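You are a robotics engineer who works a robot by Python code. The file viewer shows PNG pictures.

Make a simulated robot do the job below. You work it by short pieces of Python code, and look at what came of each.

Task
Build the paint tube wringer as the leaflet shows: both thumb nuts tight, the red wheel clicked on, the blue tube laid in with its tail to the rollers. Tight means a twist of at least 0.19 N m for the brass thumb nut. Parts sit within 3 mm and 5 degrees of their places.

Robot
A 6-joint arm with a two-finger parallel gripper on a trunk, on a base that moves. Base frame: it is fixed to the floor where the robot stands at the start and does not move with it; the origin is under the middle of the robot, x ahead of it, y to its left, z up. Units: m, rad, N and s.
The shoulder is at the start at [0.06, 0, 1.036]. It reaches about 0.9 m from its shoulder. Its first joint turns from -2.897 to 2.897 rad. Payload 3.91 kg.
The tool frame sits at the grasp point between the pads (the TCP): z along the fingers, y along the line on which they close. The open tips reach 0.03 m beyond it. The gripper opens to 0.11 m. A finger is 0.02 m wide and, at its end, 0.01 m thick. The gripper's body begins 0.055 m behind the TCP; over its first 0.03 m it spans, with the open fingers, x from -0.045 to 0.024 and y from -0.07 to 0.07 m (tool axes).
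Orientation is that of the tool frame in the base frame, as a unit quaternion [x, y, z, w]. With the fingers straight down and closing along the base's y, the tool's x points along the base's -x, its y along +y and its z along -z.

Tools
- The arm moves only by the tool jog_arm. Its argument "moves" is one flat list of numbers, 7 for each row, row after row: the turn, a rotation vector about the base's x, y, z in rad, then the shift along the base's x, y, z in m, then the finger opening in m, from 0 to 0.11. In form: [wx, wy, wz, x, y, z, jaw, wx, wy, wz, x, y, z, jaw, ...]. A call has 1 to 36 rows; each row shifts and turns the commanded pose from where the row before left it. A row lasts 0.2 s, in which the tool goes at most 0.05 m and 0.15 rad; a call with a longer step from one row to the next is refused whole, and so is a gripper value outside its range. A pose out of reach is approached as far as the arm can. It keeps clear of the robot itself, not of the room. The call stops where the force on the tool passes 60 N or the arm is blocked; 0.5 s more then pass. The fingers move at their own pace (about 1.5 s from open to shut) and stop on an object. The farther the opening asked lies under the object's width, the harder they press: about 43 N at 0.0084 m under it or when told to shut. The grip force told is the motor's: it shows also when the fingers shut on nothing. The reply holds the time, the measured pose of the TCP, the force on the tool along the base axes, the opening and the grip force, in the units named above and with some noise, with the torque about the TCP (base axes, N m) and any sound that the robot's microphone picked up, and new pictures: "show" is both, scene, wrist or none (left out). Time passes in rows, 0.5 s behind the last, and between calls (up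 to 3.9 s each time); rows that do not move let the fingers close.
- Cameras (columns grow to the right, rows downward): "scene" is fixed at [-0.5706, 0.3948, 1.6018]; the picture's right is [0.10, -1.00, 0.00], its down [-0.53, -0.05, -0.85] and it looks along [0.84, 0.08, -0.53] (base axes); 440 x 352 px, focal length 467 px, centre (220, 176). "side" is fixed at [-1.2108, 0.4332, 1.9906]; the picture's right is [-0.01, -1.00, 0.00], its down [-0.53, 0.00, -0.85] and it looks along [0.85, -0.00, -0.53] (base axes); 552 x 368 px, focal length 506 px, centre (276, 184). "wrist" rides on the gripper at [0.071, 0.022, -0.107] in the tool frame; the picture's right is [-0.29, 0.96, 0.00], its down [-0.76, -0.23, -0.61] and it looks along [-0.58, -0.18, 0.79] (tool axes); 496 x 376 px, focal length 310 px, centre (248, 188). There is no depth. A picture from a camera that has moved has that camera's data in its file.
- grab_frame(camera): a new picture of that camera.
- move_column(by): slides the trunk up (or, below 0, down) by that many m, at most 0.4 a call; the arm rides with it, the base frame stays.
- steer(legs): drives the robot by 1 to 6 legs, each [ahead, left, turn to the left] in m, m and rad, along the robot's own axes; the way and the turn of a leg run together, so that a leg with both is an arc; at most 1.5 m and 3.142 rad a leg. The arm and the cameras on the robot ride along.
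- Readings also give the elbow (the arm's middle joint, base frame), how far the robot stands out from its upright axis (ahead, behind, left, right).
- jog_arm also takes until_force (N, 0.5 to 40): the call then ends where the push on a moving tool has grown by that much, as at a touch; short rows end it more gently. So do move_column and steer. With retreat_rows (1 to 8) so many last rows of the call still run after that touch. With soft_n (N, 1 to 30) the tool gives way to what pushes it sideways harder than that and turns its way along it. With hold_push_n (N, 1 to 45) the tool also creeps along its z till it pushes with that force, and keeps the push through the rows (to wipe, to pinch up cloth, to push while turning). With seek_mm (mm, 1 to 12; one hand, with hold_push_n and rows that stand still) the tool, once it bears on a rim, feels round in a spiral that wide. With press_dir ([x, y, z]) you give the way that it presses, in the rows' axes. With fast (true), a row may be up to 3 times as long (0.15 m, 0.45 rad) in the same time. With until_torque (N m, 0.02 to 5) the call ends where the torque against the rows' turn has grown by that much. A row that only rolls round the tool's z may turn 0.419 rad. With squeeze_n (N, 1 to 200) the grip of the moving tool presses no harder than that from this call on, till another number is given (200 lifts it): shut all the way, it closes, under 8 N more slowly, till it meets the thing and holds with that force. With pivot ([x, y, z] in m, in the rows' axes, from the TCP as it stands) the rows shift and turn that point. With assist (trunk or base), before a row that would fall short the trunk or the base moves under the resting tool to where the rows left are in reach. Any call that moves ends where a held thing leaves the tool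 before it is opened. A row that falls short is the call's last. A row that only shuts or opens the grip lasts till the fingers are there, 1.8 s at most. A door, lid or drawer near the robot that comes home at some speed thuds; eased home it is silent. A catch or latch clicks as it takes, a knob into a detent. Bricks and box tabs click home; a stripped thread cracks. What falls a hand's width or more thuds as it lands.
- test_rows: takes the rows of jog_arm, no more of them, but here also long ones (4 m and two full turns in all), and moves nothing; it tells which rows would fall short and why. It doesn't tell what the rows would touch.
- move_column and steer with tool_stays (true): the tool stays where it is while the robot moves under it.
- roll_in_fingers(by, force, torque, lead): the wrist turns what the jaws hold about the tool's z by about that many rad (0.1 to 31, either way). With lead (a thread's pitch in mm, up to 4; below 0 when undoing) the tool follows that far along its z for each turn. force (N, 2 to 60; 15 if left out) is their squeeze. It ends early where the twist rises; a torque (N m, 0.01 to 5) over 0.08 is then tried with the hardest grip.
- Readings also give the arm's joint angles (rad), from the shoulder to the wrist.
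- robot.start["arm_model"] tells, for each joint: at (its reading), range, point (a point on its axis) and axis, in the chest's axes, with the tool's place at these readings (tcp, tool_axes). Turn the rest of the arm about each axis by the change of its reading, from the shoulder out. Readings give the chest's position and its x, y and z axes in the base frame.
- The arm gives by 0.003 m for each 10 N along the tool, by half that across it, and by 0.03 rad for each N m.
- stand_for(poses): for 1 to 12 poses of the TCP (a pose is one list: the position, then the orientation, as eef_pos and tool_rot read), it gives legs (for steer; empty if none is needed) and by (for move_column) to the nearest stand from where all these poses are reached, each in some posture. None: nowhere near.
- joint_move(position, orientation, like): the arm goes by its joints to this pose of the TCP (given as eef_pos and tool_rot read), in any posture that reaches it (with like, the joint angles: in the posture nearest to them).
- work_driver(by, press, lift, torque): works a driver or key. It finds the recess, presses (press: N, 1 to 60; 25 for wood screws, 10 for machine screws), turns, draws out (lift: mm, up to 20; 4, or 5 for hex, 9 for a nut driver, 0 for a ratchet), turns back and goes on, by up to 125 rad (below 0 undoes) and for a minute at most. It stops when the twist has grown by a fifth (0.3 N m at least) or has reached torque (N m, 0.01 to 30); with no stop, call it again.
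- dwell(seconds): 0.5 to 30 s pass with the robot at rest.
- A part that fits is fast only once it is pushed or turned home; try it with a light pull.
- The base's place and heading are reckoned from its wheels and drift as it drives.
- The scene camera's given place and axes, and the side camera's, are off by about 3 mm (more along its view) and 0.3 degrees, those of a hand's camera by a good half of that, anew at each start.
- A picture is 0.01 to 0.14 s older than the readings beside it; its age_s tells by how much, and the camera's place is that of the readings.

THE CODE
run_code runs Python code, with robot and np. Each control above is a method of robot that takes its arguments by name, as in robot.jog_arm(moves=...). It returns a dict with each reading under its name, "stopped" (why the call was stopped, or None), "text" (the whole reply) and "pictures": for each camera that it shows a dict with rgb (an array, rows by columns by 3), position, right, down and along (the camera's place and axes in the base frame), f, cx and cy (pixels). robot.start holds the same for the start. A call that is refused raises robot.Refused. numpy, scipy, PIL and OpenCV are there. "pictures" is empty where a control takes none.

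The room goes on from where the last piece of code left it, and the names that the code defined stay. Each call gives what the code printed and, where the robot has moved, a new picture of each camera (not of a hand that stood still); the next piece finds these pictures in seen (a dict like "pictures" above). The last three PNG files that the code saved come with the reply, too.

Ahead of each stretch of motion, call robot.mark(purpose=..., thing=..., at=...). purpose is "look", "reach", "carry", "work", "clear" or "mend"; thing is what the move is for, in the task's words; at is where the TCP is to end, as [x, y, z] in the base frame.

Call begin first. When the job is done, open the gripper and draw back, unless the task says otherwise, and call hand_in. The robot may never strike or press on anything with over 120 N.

Request:
begin()

```text
The code runs in /workdir/runs/start0.
clock: 0.0
eef_pos: [0.4587, -0.0812, 1.082]
tool_rot: [0.0, 1.0, 0.0, 0.0]
force: [-0.2, -0.7, 0.3]
torque: [0.01, -0.01, 0.0]
opening: 0.11
grip_force: 0.0
joint angles: [0.204, 0.318, 0.0, 1.475, 0.0, 1.349, -0.204]
elbow: [0.1422, -0.0173, 1.3909]
trunk travel left (down, up): [-0.476, 0.114]
robot x, y, heading: [0.0045, -0.0026, 0.001]
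stands out: [0.504, 0.296, 0.296, 0.296]
chest position: [-0.0008, -0.0004, 1.0369]
chest axes: [[1.0, 0.0, -0.0005], [0.0, 1.0, -0.0003], [0.0005, 0.0003, 1.0]]
at 0 s; pictures: scene, wrist, side
```

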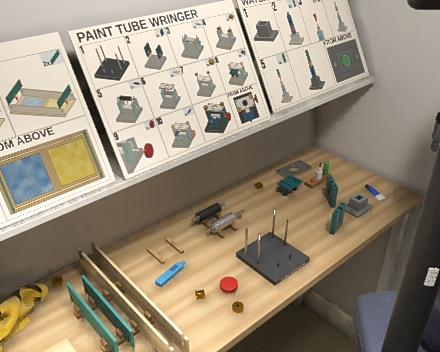

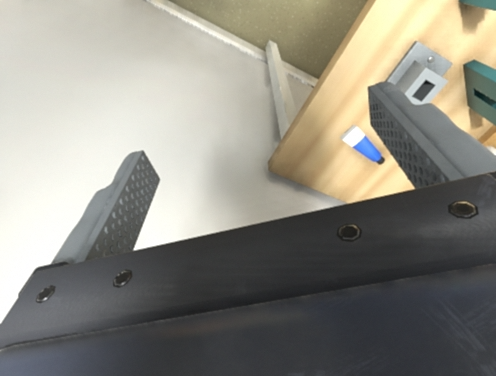

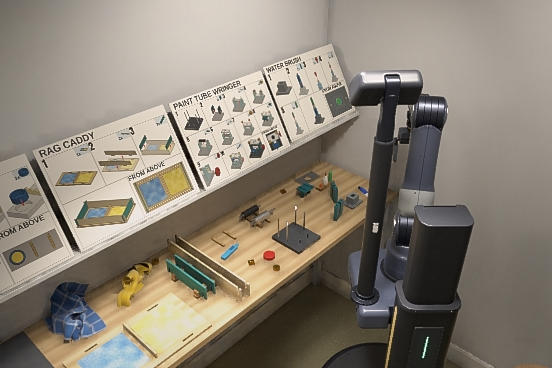

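```python
from PIL import Image
import cv2, json
print(robot.start.keys())
for k,v in robot.start.items():
    if k!='pictures': print(k, v)
for k,v in robot.start['pictures'].items():
    print(k,{a:(b if a!='rgb' else b.shape) for a,b in v.items()})
def save(img,name,box=None,s=4):
    if box is not None:
        x0,y0,x1,y1=box; img=img[y0:y1,x0:x1]
    img=cv2.resize(np.asarray(img),None,fx=s,fy=s,interpolation=cv2.INTER_CUBIC)
    Image.fromarray(img).save(name)
P=robot.start['pictures']
save(P['scene']['rgb'],'a.png',(60,0,280,185),6)
save(P['scene']['rgb'],'b.png',(130,140,400,330),5)
save(P['side']['rgb'],'c.png',None,2)
```

```text
dict_keys(['stopped', 'text', 'clock', 'eef_pos', 'tool_rot', 'force', 'torque', 'opening', 'grip_force', 'joint angles', 'elbow', 'trunk travel left (down, up)', 'robot x, y, heading', 'stands out', 'chest position', 'chest axes', 'pictures', 'arm_model'])
stopped None
text clock: 0.0
eef_pos: [0.4587, -0.0812, 1.082]
tool_rot: [0.0, 1.0, 0.0, 0.0]
force: [-0.2, -0.7, 0.3]
torque: [0.01, -0.01, 0.0]
opening: 0.11
grip_force: 0.0
joint angles: [0.204, 0.318, 0.0, 1.475, 0.0, 1.349, -0.204]
elbow: [0.1422, -0.0173, 1.3909]
trunk travel left (down, up): [-0.476, 0.114]
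robot x, y, heading: [0.0045, -0.0026, 0.001]
stands out: [0.504, 0.296, 0.296, 0.296]
chest position: [-0.0008, -0.0004, 1.0369]
chest axes: [[1.0, 0.0, -0.0005], [0.0, 1.0, -0.0003], [0.0005, 0.0003, 1.0]]
clock 0.0
eef_pos [0.4587, -0.0812, 1.082]
tool_rot [0.0, 1.0, 0.0, 0.0]
force [-0.2, -0.7, 0.3]
torque [0.01, -0.01, 0.0]
opening 0.11
grip_force 0.0
joint angles [0.204, 0.318, 0.0, 1.475, 0.0, 1.349, -0.204]
elbow [0.1422, -0.0173, 1.3909]
trunk travel left (down, up) [-0.476, 0.114]
robot x, y, heading [0.0045, -0.0026, 0.001]
stands out [0.504, 0.296, 0.296, 0.296]
chest position [-0.0008, -0.0004, 1.0369]
chest axes [[1.0, 0.0, -0.0005], [0.0, 1.0, -0.0003], [0.0005, 0.0003, 1.0]]
arm_model {'at': [0.2049, 0.318, 0.0, 1.47428, 0.0, 1.34931, -0.2049], 'range': [[-2.86234, 2.86234], [-1.46608, 2.05949], [0.0, 0.0], [0.03491, 2.6529], [-2.86234, 2.86234], [-2.00713, 2.00713], [-3.00197, 3.00197]], 'point': [[0.0596, -0.0003, -0.1654], [0.0595, -0.0003, 0.0002], [0.0929, -0.0073, 0.1039], [0.1428, -0.0178, 0.3554], [0.2391, -0.0377, 0.3025], [0.4574, -0.0831, 0.2524], [0.4574, -0.0831, 0.1824]], 'axis': [[0.0005, 0.0003, -1.0], [0.2035, 0.9791, 0.0004], [0.0, 0.0, 0.0], [0.2035, 0.9791, 0.0004], [0.9553, -0.1984, -0.2192], [0.2034, 0.9791, 0.0003], [0.0005, 0.0002, -1.0]], 'slides': [False, False, False, False, False, False, False], 'tcp': [0.4575, -0.083, 0.0474], 'tool_axes': [[-1.0, 0.0, -0.0005], [0.0, 1.0, 0.0002], [0.0005, 0.0002, -1.0]]}
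scene {'position': array([-0.5706,  0.3948,  1.6018]), 'right': array([ 0.0977, -0.9952,  0.    ]), 'down': array([-0.5297, -0.052 , -0.8466]), 'along': array([ 0.8426,  0.0827, -0.5322]), 'f': 466.8, 'cx': 220.0, 'cy': 176.0, 'age_s': 0.078, 'rgb': (352, 440, 3)}
wrist {'position': array([ 0.3865, -0.0602,  1.1909]), 'right': array([2.900e-01, 9.571e-01, 3.000e-04]), 'down': array([ 0.76  , -0.2304,  0.6078]), 'along': array([ 0.5818, -0.176 , -0.794 ]), 'f': 309.5, 'cx': 248.0, 'cy': 188.0, 'age_s': 0.023, 'rgb': (376, 496, 3)}
side {'position': array([-1.2108,  0.4332,  1.9906]), 'right': array([-0.0055, -1.    ,  0.    ]), 'down': array([-0.5273,  0.0029, -0.8497]), 'along': array([ 0.8496, -0.0047, -0.5273]), 'f': 505.5, 'cx': 276.0, 'cy': 184.0, 'age_s': 0.112, 'rgb': (368, 552, 3)}
at 0 s; pictures: a.png, b.png, c.png
```

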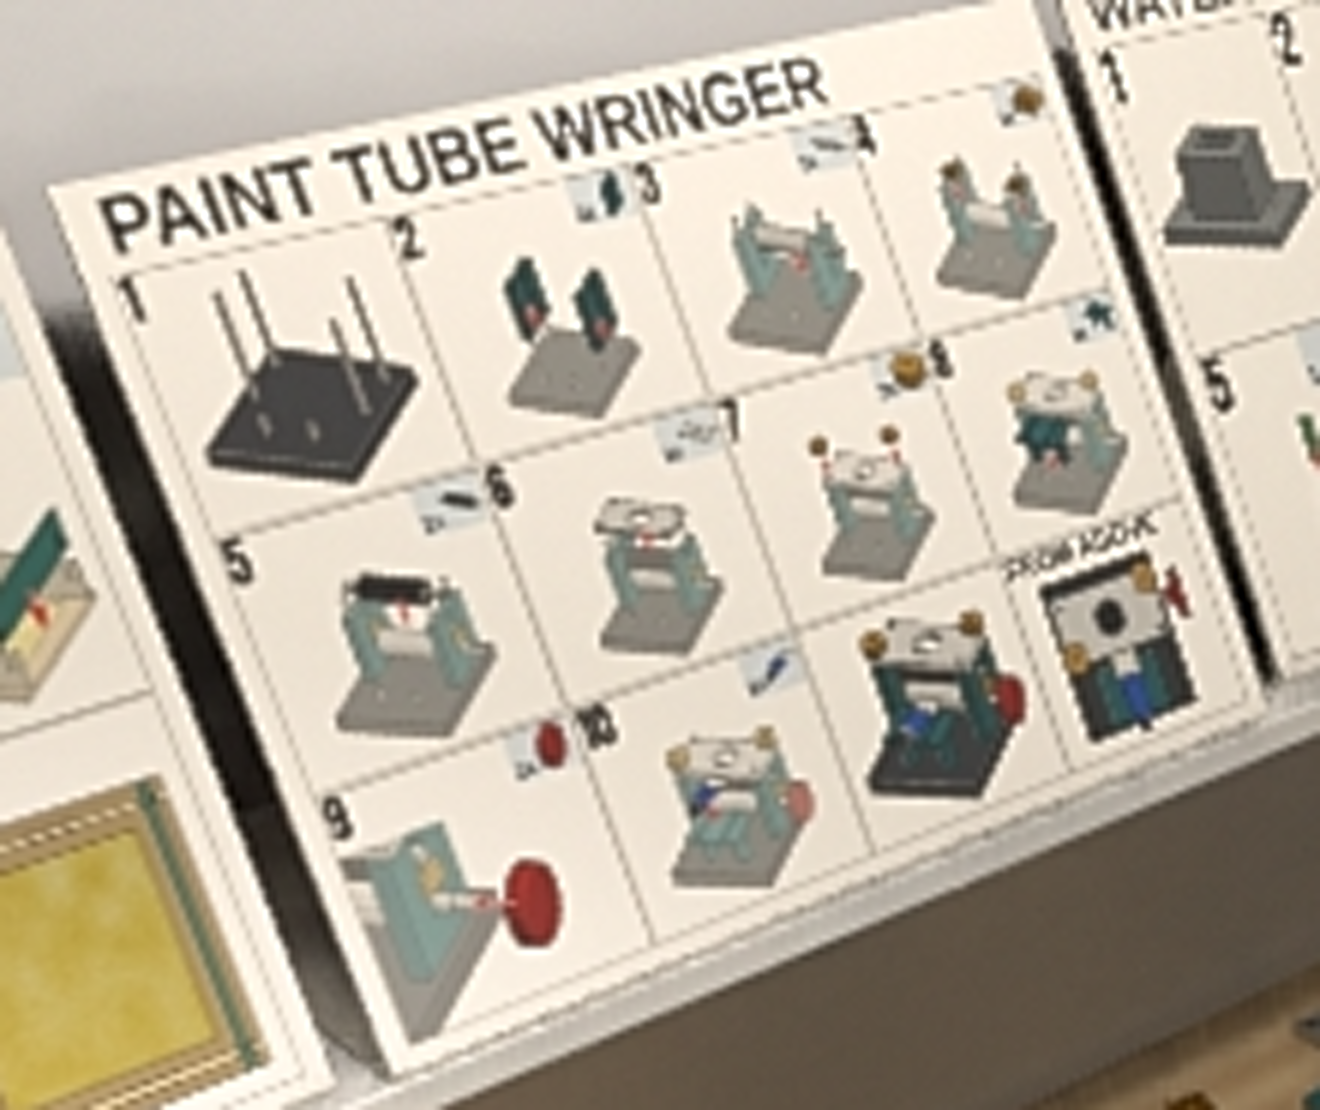

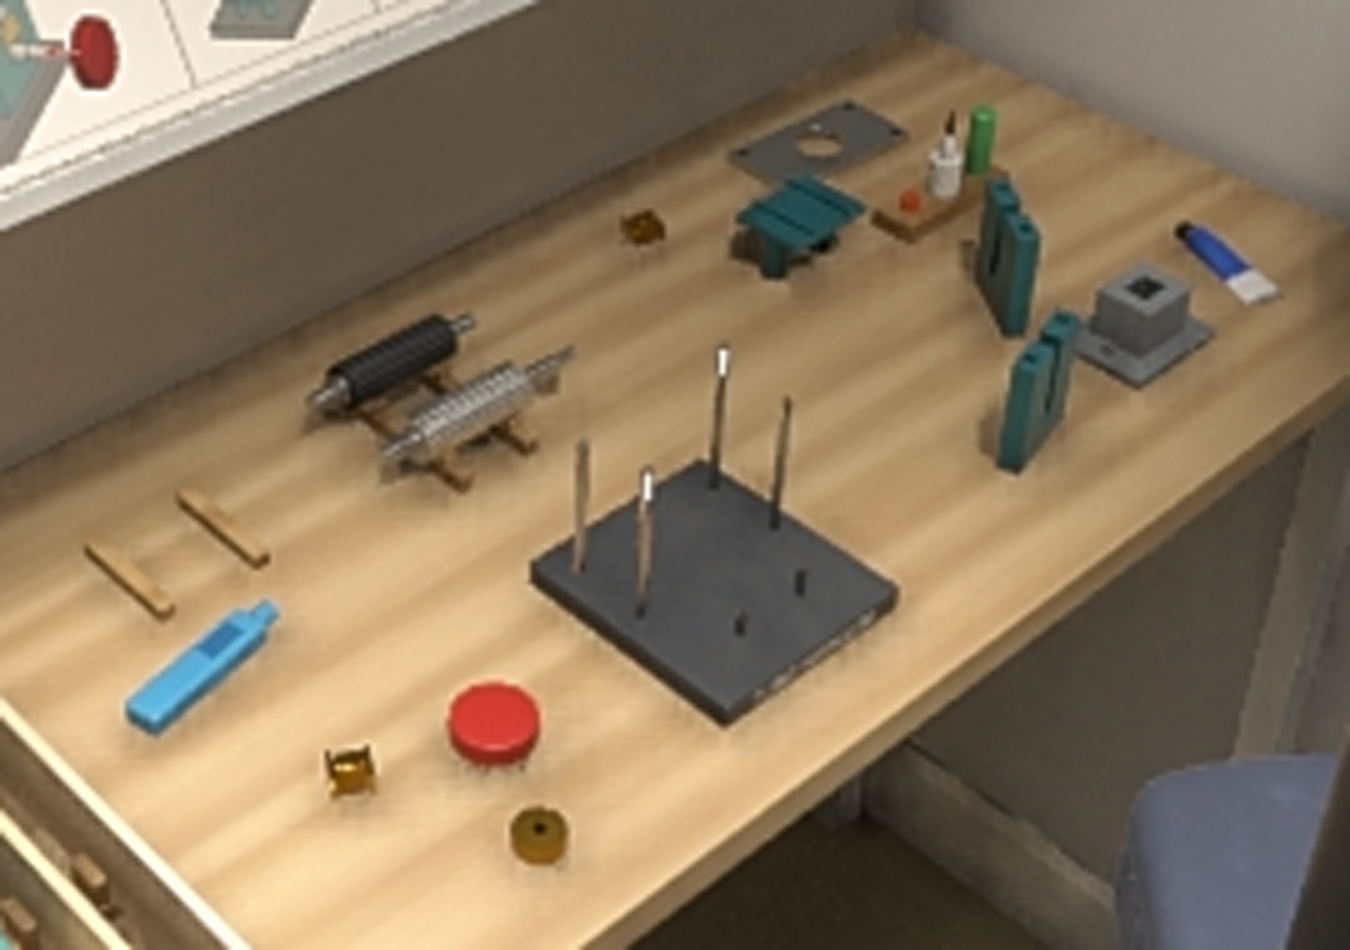

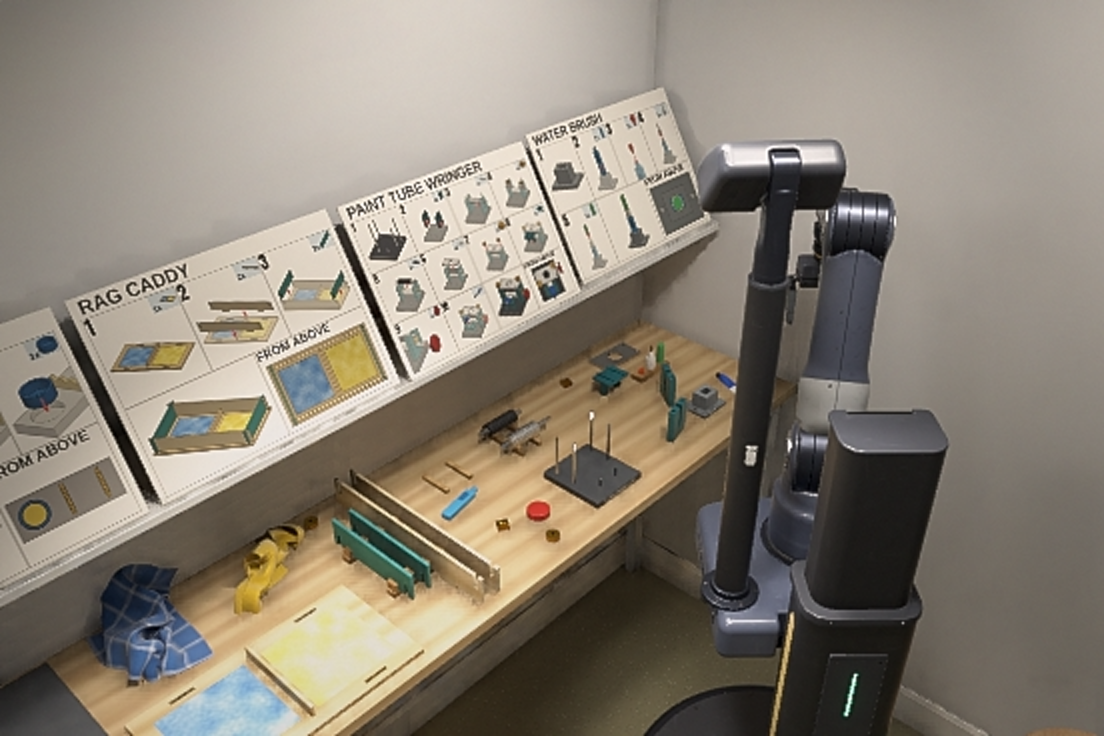

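```python
def grab(cam,n=1):
    ims=[];
    for i in range(n):
        r=robot.grab_frame(camera=cam)
        p=r['pictures'][cam]; ims.append(p['rgb'].astype(np.float32))
    p=dict(p); p['rgb']=np.clip(np.mean(ims,0)+.5,0,255).astype(np.uint8); p['ims']=ims
    p['r']=r
    return p
import time
t=time.time()
S=grab('scene',12); D=grab('side',12)
print(time.time()-t, S['r']['text'])
print(np.std(S['ims'],0).mean(), np.std(D['ims'],0).mean())
def save(img,name,box=None,s=4,sharp=0):
    if box is not None:
        x0,y0,x1,y1=box; img=img[y0:y1,x0:x1]
    img=cv2.resize(np.asarray(img),None,fx=s,fy=s,interpolation=cv2.INTER_LANCZOS4)
    if sharp:
        b=cv2.GaussianBlur(img,(0,0),s*0.8); img=cv2.addWeighted(img,1+sharp,b,-sharp,0)
    Image.fromarray(img).save(name)
save(S['rgb'],'a.png',(70,10,180,100),11,0.8)
save(S['rgb'],'b.png',(160,5,275,130),9,0.8)
save(S['rgb'],'c.png',(100,90,275,180),8,0.8)
```

```text
5.992144584655762 taken
0.7193143 0.71651256
at 0 s; pictures: a.png, b.png, c.png
```

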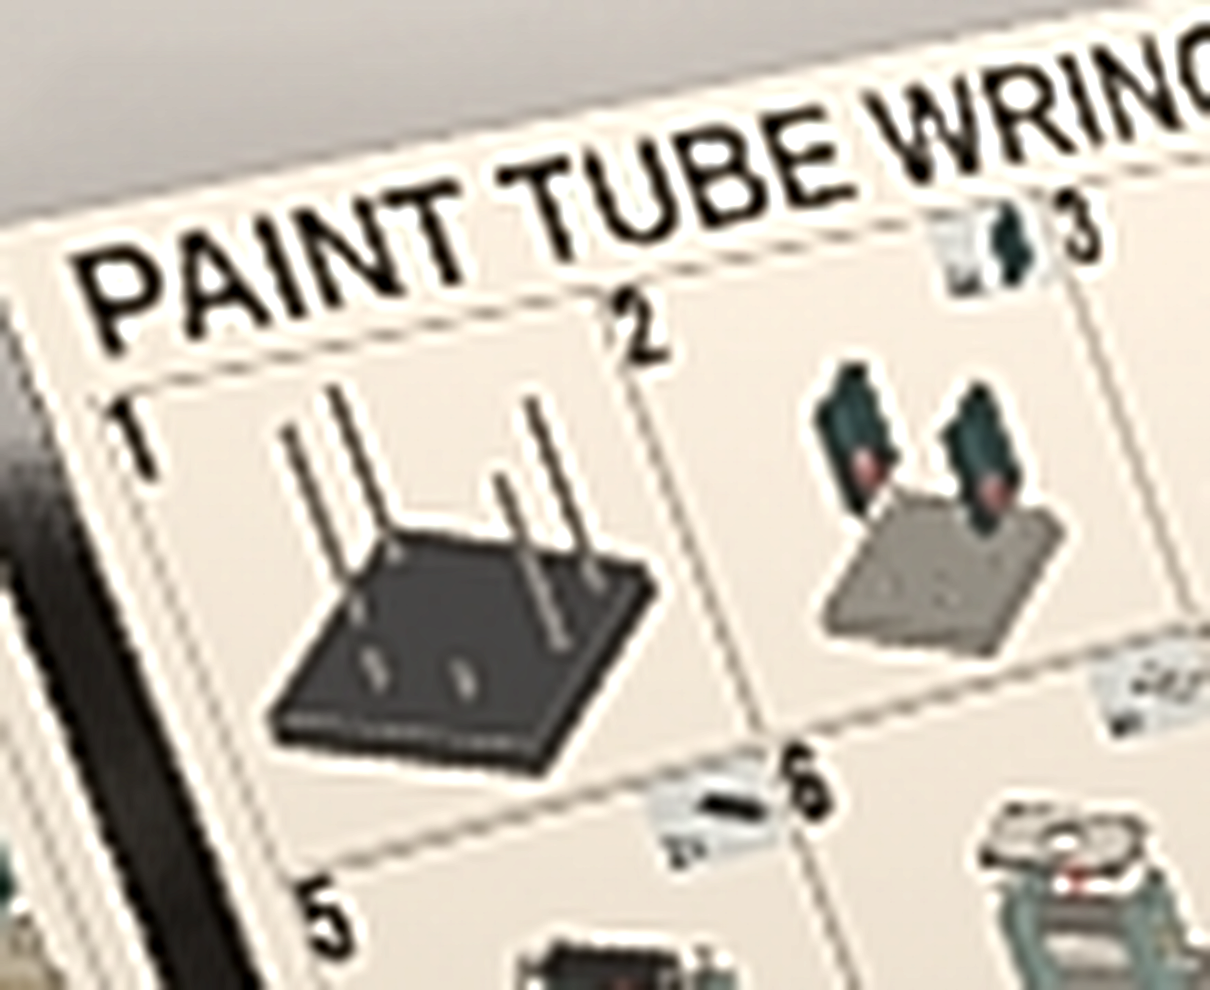

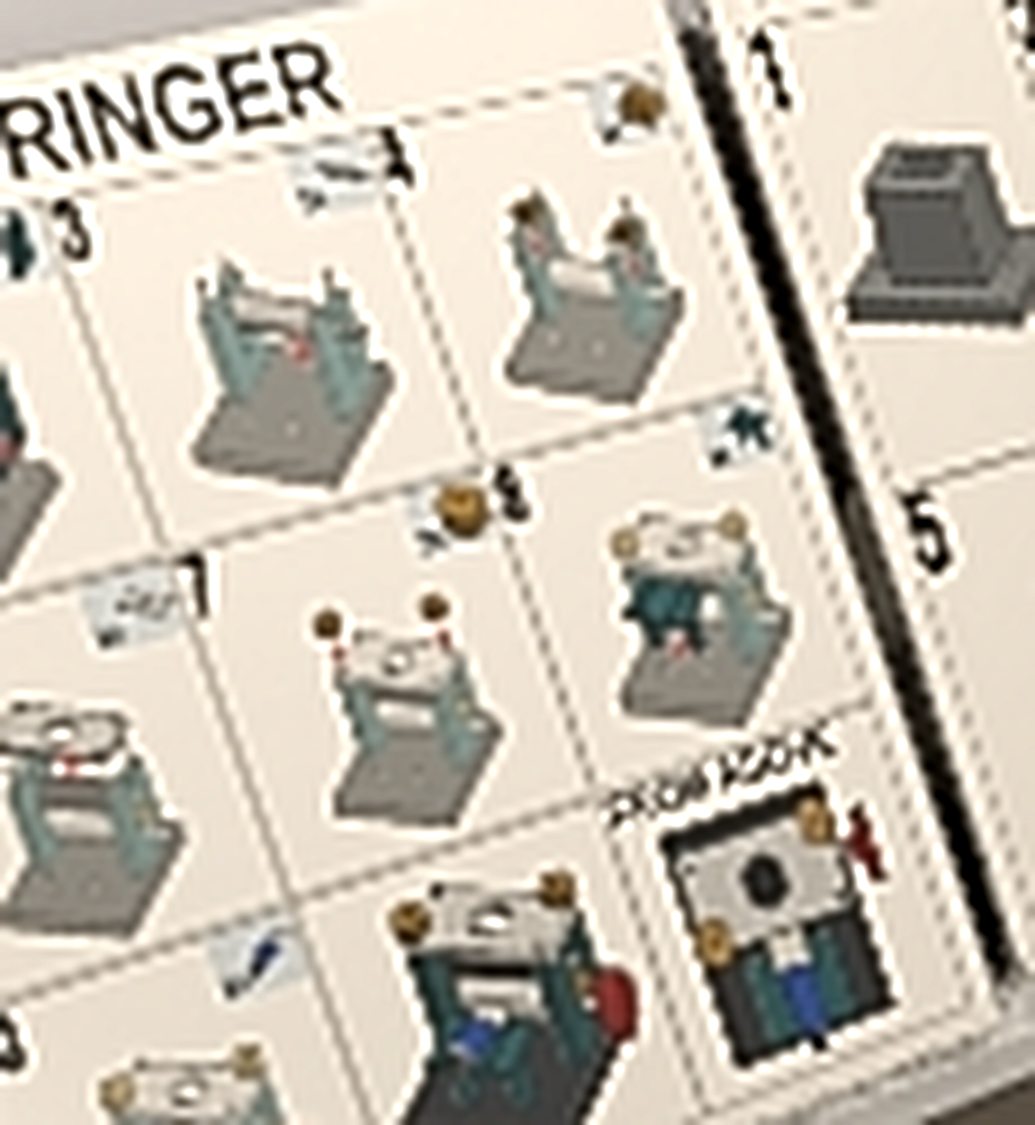

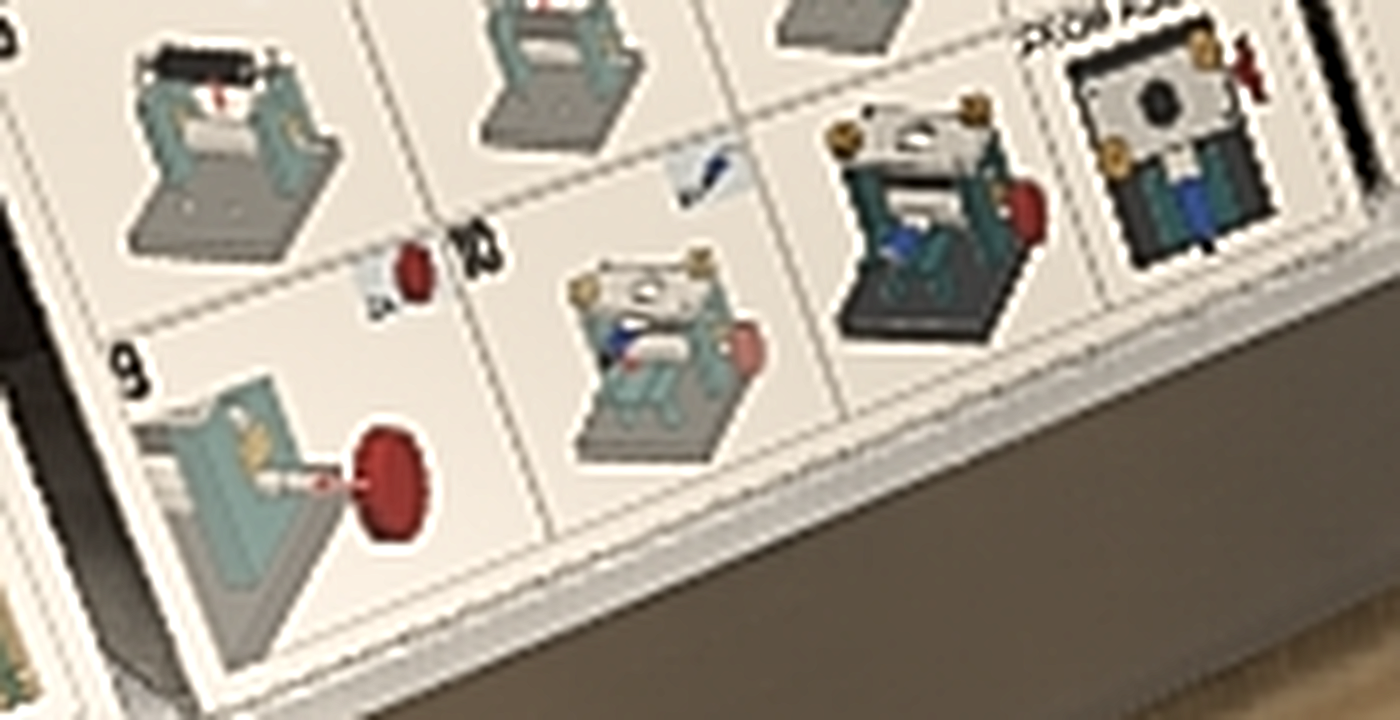

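```python
from PIL import ImageDraw
def saveg(img,name,box=None,s=4,sharp=0,step=10,pts=None,lines=None,gamma=None):
    if box is None: box=(0,0,img.shape[1],img.shape[0])
    x0,y0,x1,y1=[int(v) for v in box]; x0=max(x0,0);y0=max(y0,0); im=img[y0:y1,x0:x1]
    if gamma: im=(255*(im/255.)**gamma).astype(np.uint8)
    im=cv2.resize(np.asarray(im),None,fx=s,fy=s,interpolation=cv2.INTER_CUBIC)
    if sharp:
        b=cv2.GaussianBlur(im,(0,0),s*0.8); im=cv2.addWeighted(im,1+sharp,b,-sharp,0)
    I=Image.fromarray(im); d=ImageDraw.Draw(I)
    if step:
        for x in range((x0//step+1)*step,x1,step):
            d.line([((x-x0)*s,0),((x-x0)*s,8)],fill=(255,0,255)); d.text(((x-x0)*s-8,9),str(x),fill=(255,0,255))
        for y in range((y0//step+1)*step,y1,step):
            d.line([(0,(y-y0)*s),(8,(y-y0)*s)],fill=(255,0,255)); d.text((10,(y-y0)*s-5),str(y),fill=(255,0,255))
    if pts is not None:
        for p in pts:
            u,v=(p[0]-x0)*s,(p[1]-y0)*s
            d.line([(u-4,v),(u+4,v)],fill=(0,255,0)); d.line([(u,v-4),(u,v+4)],fill=(0,255,0))
    if lines is not None:
        for L in lines:
            d.line([((p[0]-x0)*s,(p[1]-y0)*s) for p in L],fill=(255,0,255))
    I.save(name)
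saveg(S['rgb'],'a.png',(180,190,320,320),9)
saveg(D['rgb'],'b.png',(230,195,330,280),12)
saveg(S['rgb'],'c.png',(245,150,395,245),9)
```

```text
at 0 s; pictures: a.png, b.png, c.png
```

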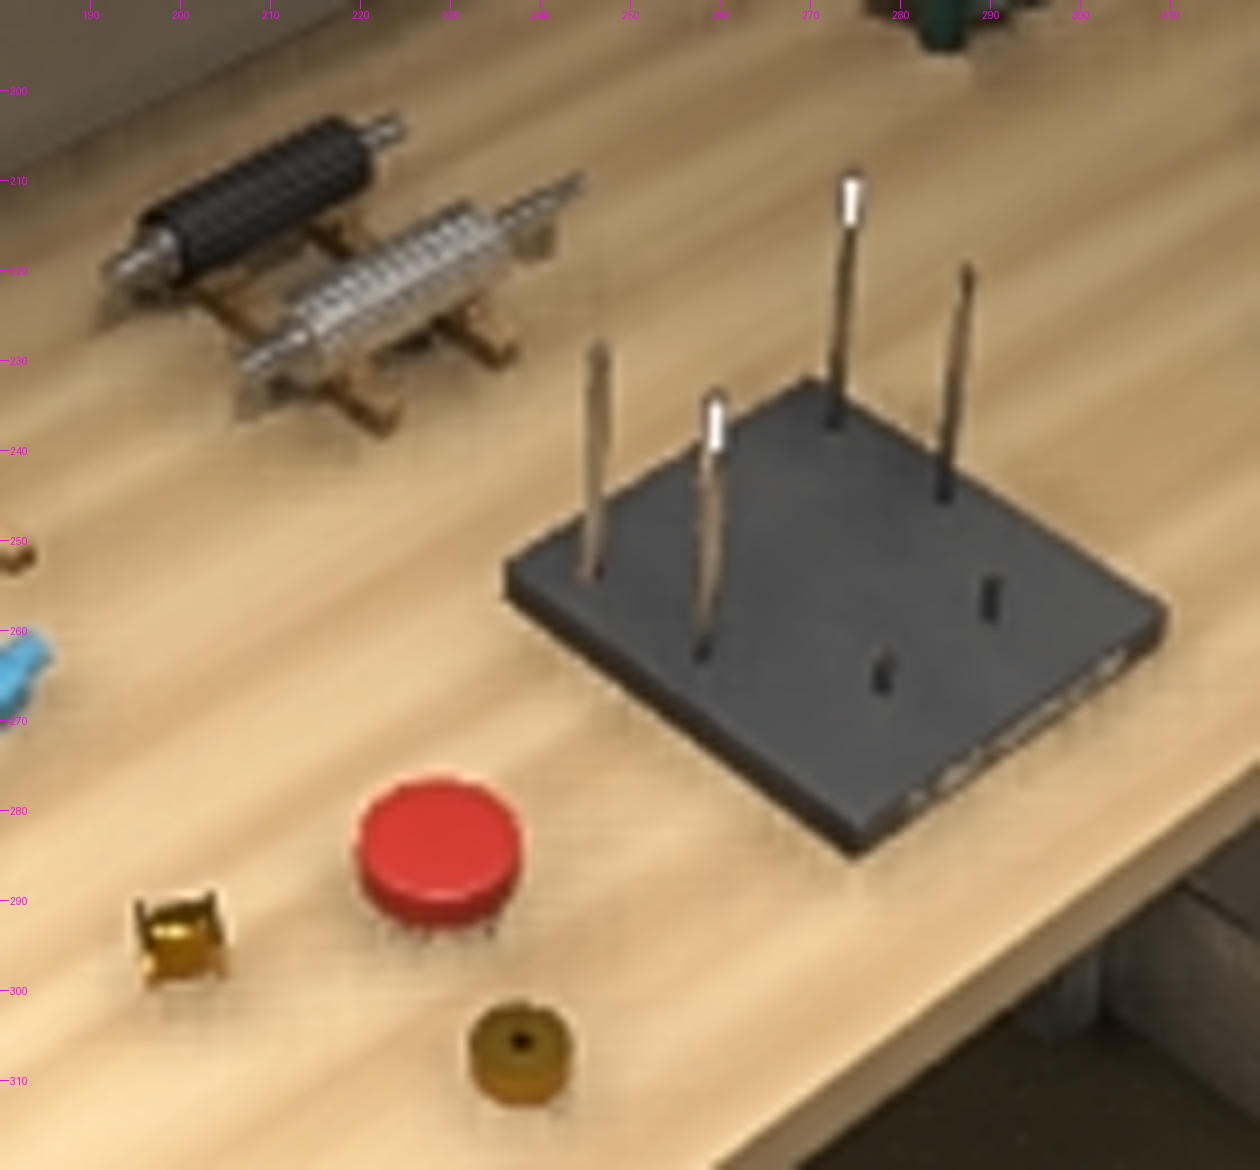

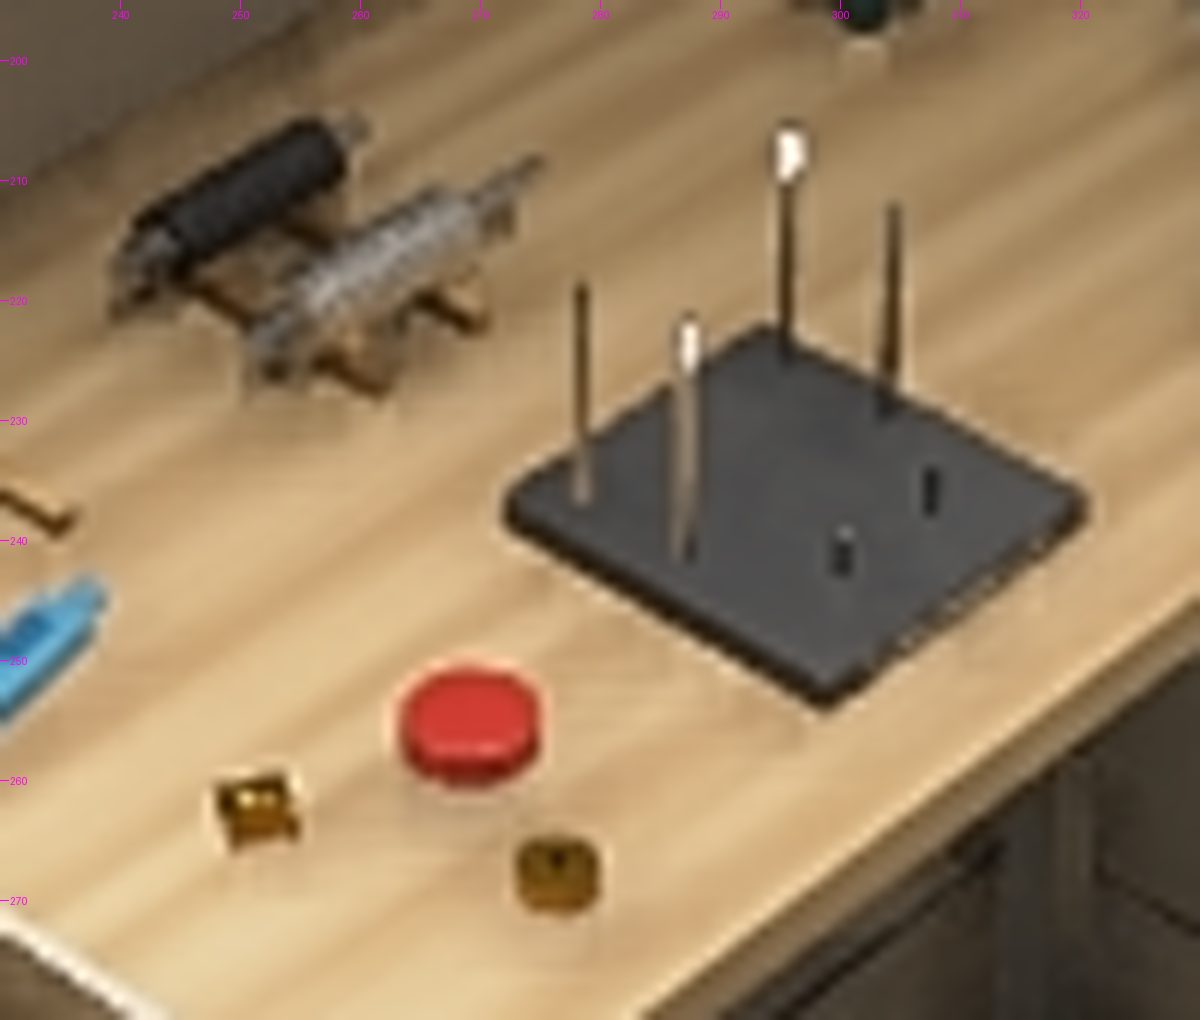

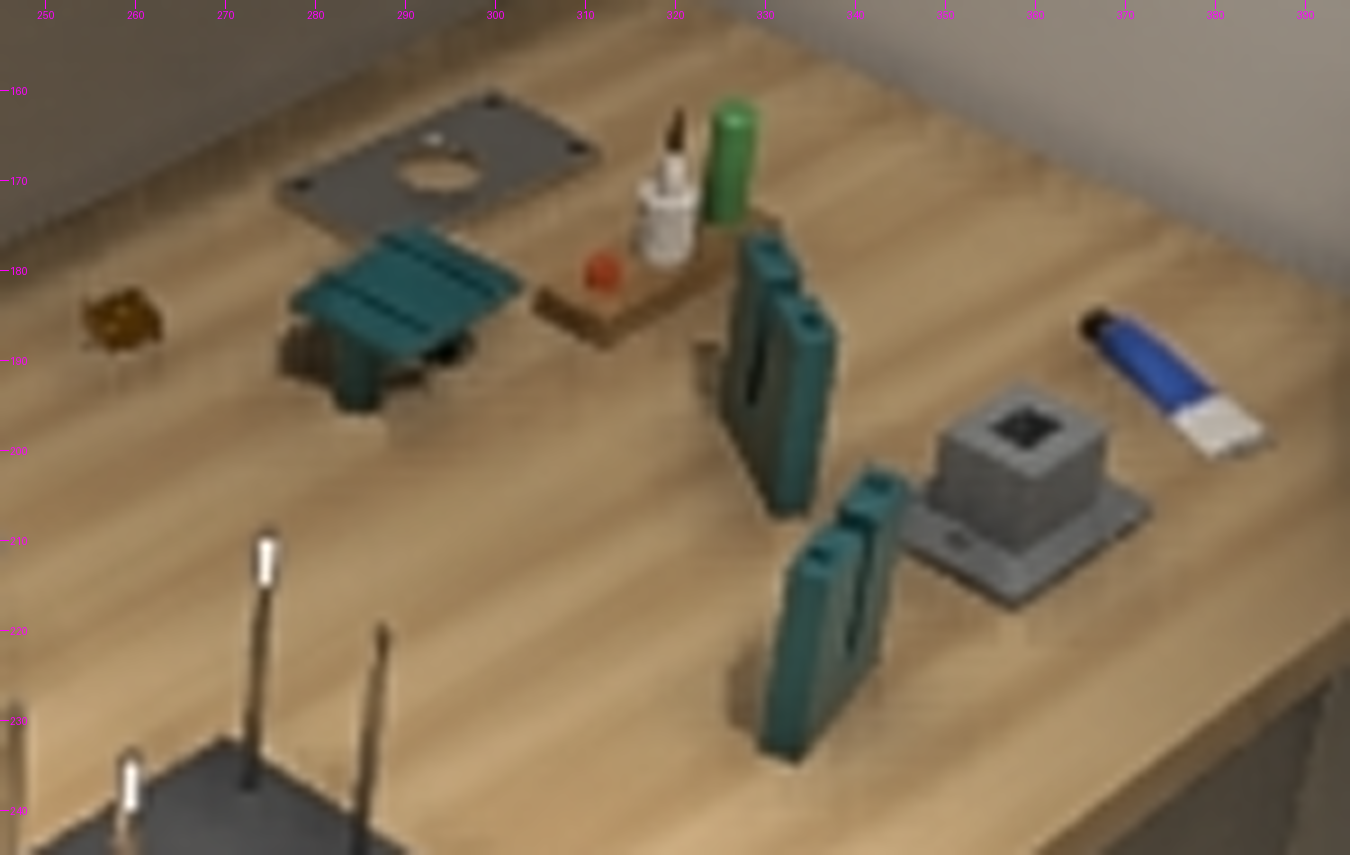

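```python
W=grab('wrist',8)
saveg(W['rgb'],'a.png',(320,0,496,200),6)
saveg(S['rgb'],'b.png',(0,230,200,352),7)
saveg(D['rgb'],'c.png',(270,150,400,230),10)
```

```text
at 0 s; pictures: a.png, b.png, c.png
```

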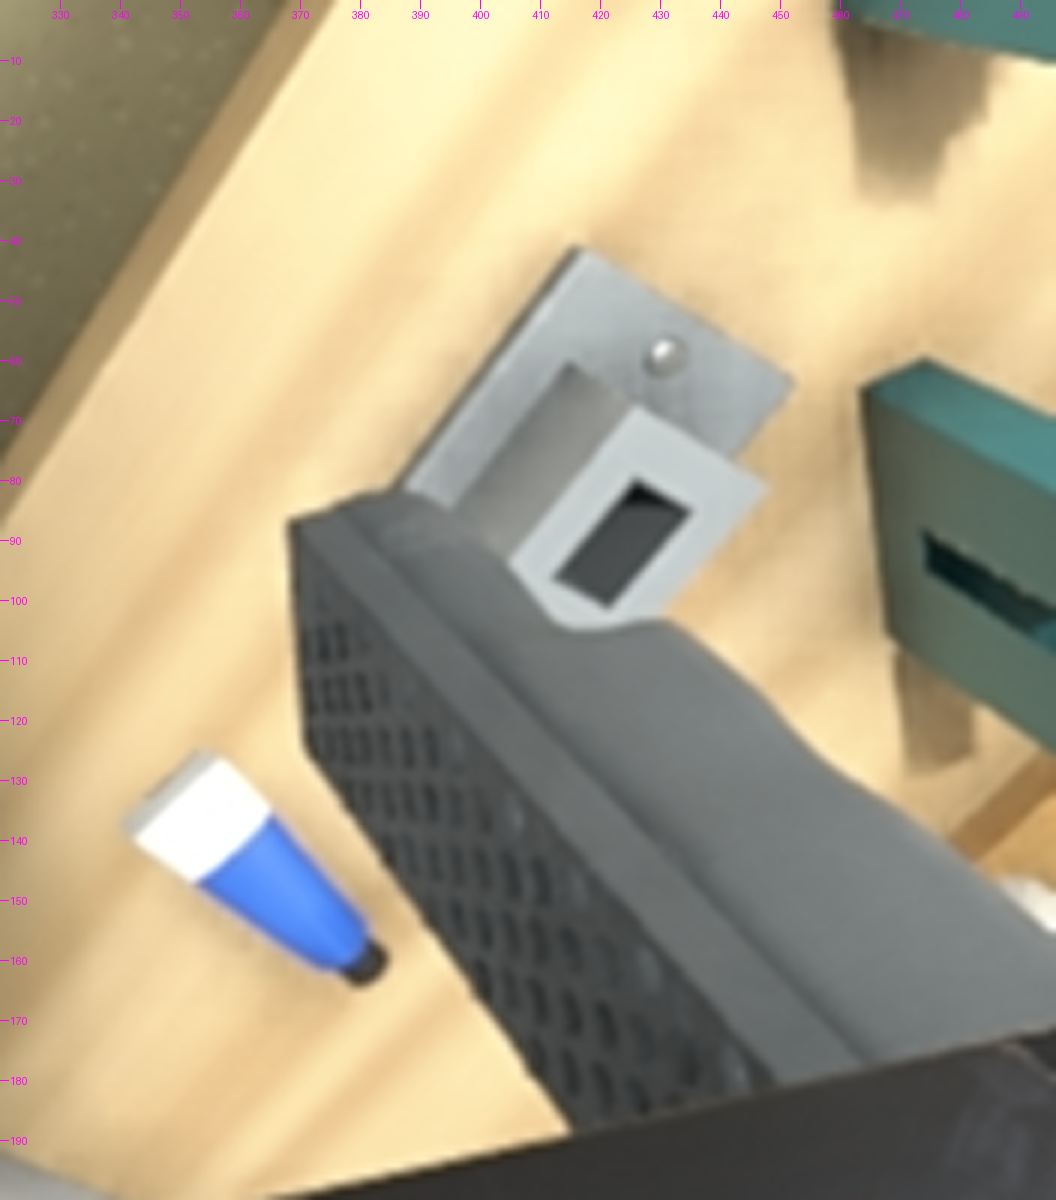

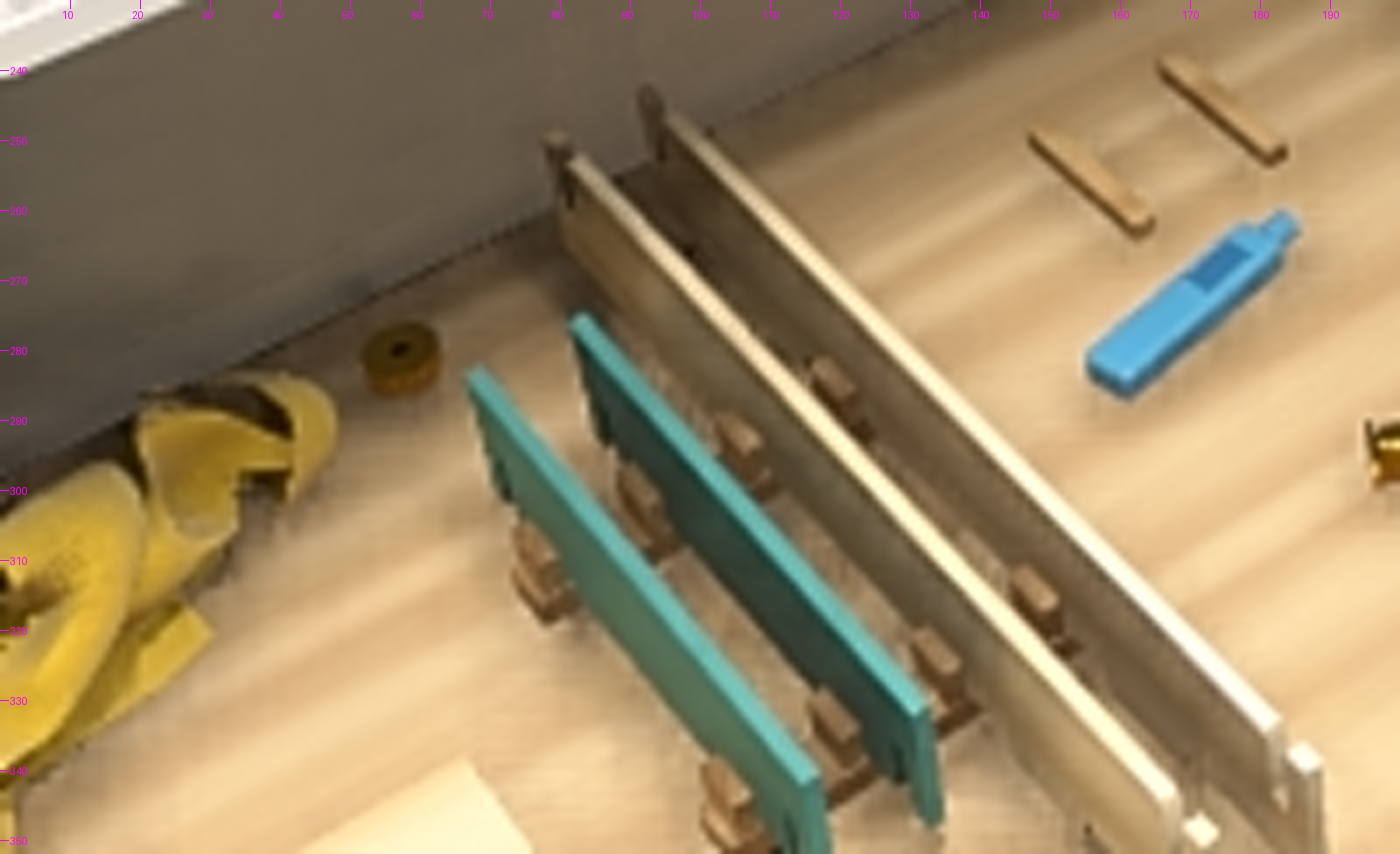

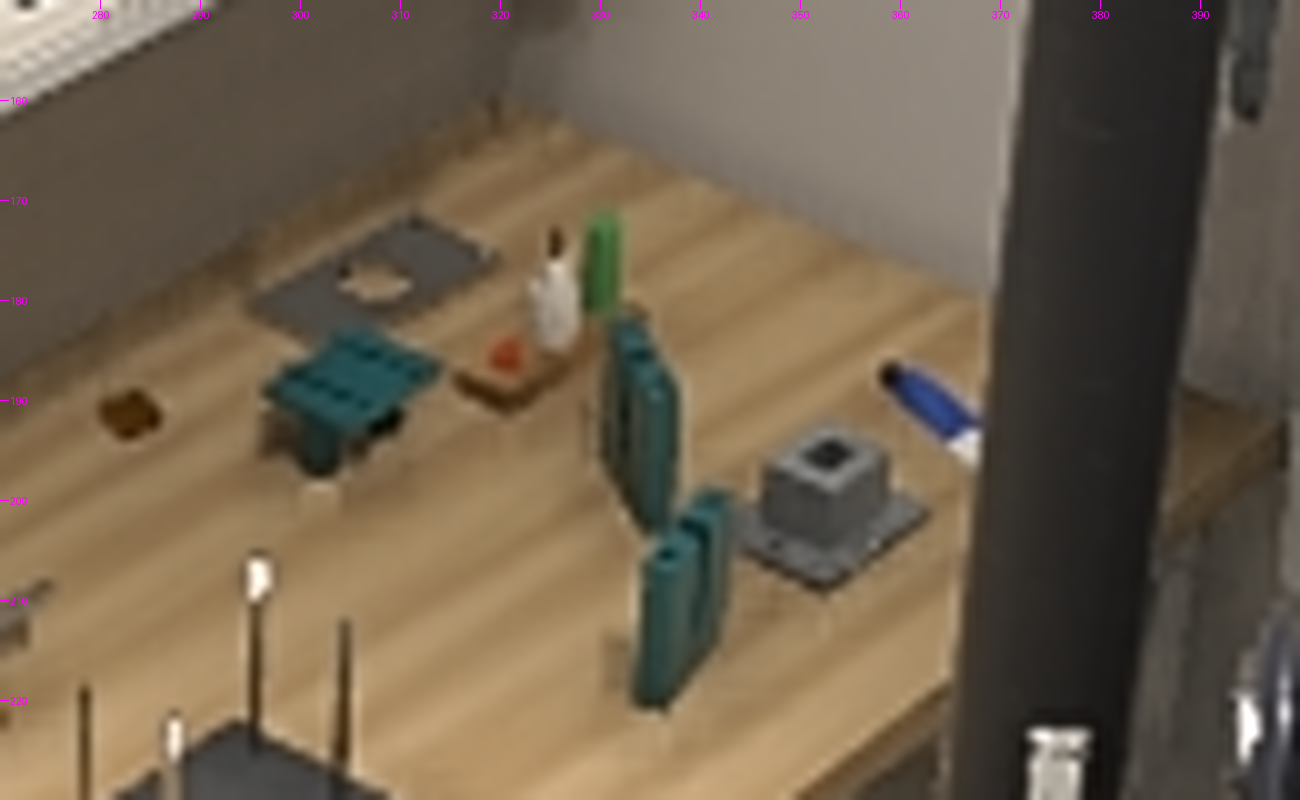

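```python
from scipy.spatial.transform import Rotation as Rot
np.set_printoptions(precision=4,suppress=True,linewidth=160)
def ray(c,u,v):
    d=np.array(c['along'])+np.array(c['right'])*(u-c['cx'])/c['f']+np.array(c['down'])*(v-c['cy'])/c['f']
    return np.array(c['position']),d/np.linalg.norm(d)
def onz(c,u,v,z):
    o,d=ray(c,u,v); return o+d*(z-o[2])/d[2]
def proj(c,p):
    q=np.asarray(p)-np.array(c['position']); z=q@np.array(c['along'])
    return np.stack([c['cx']+c['f']*(q@np.array(c['right']))/z,c['cy']+c['f']*(q@np.array(c['down']))/z],-1)
def tri(*obs):
    A=np.zeros((3,3));b=np.zeros(3)
    for c,u,v in obs:
        o,d=ray(c,u,v);M=np.eye(3)-np.outer(d,d);A+=M;b+=M@o
    p=np.linalg.solve(A,b)
    return p,[np.round(proj(c,p)-[u,v],2).tolist() for c,u,v in obs]
print('plate corner',tri((S,357.6,216.6),(W,416.5,41),(D,352.5,208.3)))
print('screw',tri((S,351.5,209.8),(W,430.8,59.3)))
print('tail corner',tri((S,379.8,201),(W,354,125)))
print('tail corner',tri((S,386.2,198.7),(W,340.5,137.5)))
print('cap',tri((S,366.5,186),(W,381,160.5),(D,359,187.3)))
print('cheek bottom',tri((S,331.2,207.2),(W,474,60)),tri((S,335,206.8),(W,463.5,64.7)))
```

```text
plate corner (array([0.5257, 0.1065, 0.7945]), [[0.74, 0.75], [0.29, 0.36], [-0.44, -0.38]])
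screw (array([0.5507, 0.1221, 0.8004]), [[0.33, 0.36], [1.16, 0.61]])
tail corner (array([0.6173, 0.0278, 0.791 ]), [[0.43, 0.39], [1.15, 0.63]])
tail corner (array([0.6309, 0.0068, 0.7918]), [[0.33, 0.28], [0.86, 0.48]])
cap (array([0.6811, 0.0575, 0.8002]), [[0.6, 0.65], [-0.06, 0.16], [-0.44, -0.41]])
cheek bottom (array([0.5705, 0.1771, 0.7916]), [[0.23, 0.3], [0.94, 0.52]]) (array([0.5731, 0.1656, 0.7917]), [[0.31, 0.4], [1.18, 0.66]])
at 0 s; pictures: none, as the robot has not moved
```

```python
ZT=0.79
items={'base front-left bottom':(275,285.3,0),'base back-left bottom':(236,256.3,0),'base front-right bottom':(309.5,261,0),
'base FL top':(275,281.5,.012),'base BL top':(236,252.5,.012),'base BR top':(270,231.7,.012),'base FR top':(309.7,257.3,.012),
'rod BL':(245.6,254,.012),'rod FL':(258,263,.012),'rod BR':(272.7,237.3,.012),'rod FR':(284.9,245.3,.012),'pin L':(278,266.6,.012),'pin R':(290,258.6,.012),
'wheel':(228.8,283.5,.03),'nut1':(237.9,305.7,.015),'nut2':(57.2,279.8,.015),'block1':(200,295,.008),'block2':(258.5,185.5,.008),
'steel L':(207,230.5,.025),'steel R':(244.5,210,.025),'black L':(192.5,220,.025),'black R':(224.5,204,.025),
'cheekA near':(332,234,0),'cheekB near':(333,207,0),'tray':(290,182.5,.035),'plate':(293.7,169,.003),'tube cap':(366.5,186,.008),'tube tail':(383,200,0),
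'edge1':(259,320,0),'edge2':(320,274.5,0),'edge3':(395,219,0),'back1':(0,295,0),'back2':(135,231,0),'back3':(245,177,0),'corner':(315,147,0),'blue thing':(170,273,.01),
'board1 far':(92,243,.07),'board1 near':(187,338,.07),'teal far':(68,283,.06)}
for k,(u,v,h) in items.items(): print(k,onz(S,u,v,ZT+h))
def plan(c,z,x0,x1,y0,y1,res=0.001):
    xs=np.arange(x1,x0,-res); ys=np.arange(y1,y0,-res)
    X,Y=np.meshgrid(xs,ys,indexing='ij'); uv=proj(c,np.stack([X,Y,np.full_like(X,z)],-1))
    return cv2.remap(c['rgb'],(uv[...,0]-.5).astype(np.float32),(uv[...,1]-.5).astype(np.float32),cv2.INTER_CUBIC)
Image.fromarray(plan(S,ZT,-0.1,1.0,-0.2,1.1)).save('a.png')
Image.fromarray(plan(D,ZT,-0.6,1.1,-0.6,1.6,0.002)).save('b.png')
Image.fromarray(plan(D,0,-0.6,1.6,-1.2,1.6,0.0025)).save('c.png')
```

```text
base front-left bottom [0.2408 0.3429 0.79  ]
base back-left bottom [0.3334 0.4423 0.79  ]
base front-right bottom [0.3341 0.2557 0.79  ]
base FL top [0.2412 0.3436 0.802 ]
base BL top [0.3343 0.4426 0.802 ]
base BR top [0.427  0.3568 0.802 ]
base FR top [0.3345 0.2564 0.802 ]
rod BL [0.331  0.4179 0.802 ]
rod FL [0.3009 0.3855 0.802 ]
rod BR [0.4041 0.3494 0.802 ]
rod FR [0.3747 0.3177 0.802 ]
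pin L [0.2928 0.3362 0.802 ]
pin R [0.3248 0.306  0.802 ]
wheel [0.2061 0.4507 0.82  ]
nut1 [0.1553 0.426  0.805 ]
nut2 [0.1933 0.8573 0.805 ]
block1 [0.1852 0.5152 0.798 ]
block2 [0.6581 0.3942 0.798 ]
steel L [0.3995 0.5249 0.815 ]
steel R [0.5014 0.4301 0.815 ]
black L [0.4411 0.5702 0.815 ]
black R [0.525  0.4893 0.815 ]
cheekA near [0.4486 0.1878 0.79  ]
cheekB near [0.576  0.1718 0.79  ]
tray [0.643  0.2988 0.825 ]
plate [0.7776 0.2801 0.793 ]
tube cap [0.6883 0.0578 0.798 ]
tube tail [0.6272 0.0176 0.79  ]
edge1 [0.1327 0.3779 0.79  ]
edge2 [0.2879 0.2332 0.79  ]
edge3 [0.5342 0.0021 0.79  ]
back1 [0.1473 0.9792 0.79  ]
back2 [0.4088 0.726  0.79  ]
back3 [0.7165 0.4393 0.79  ]
corner [0.945  0.1974 0.79  ]
blue thing [0.247  0.5969 0.8   ]
board1 far [0.2689 0.7898 0.86  ]
board1 near [0.0148 0.516  0.86  ]
teal far [0.143  0.8035 0.85  ]
at 0 s; pictures: a.png, b.png, c.png
```

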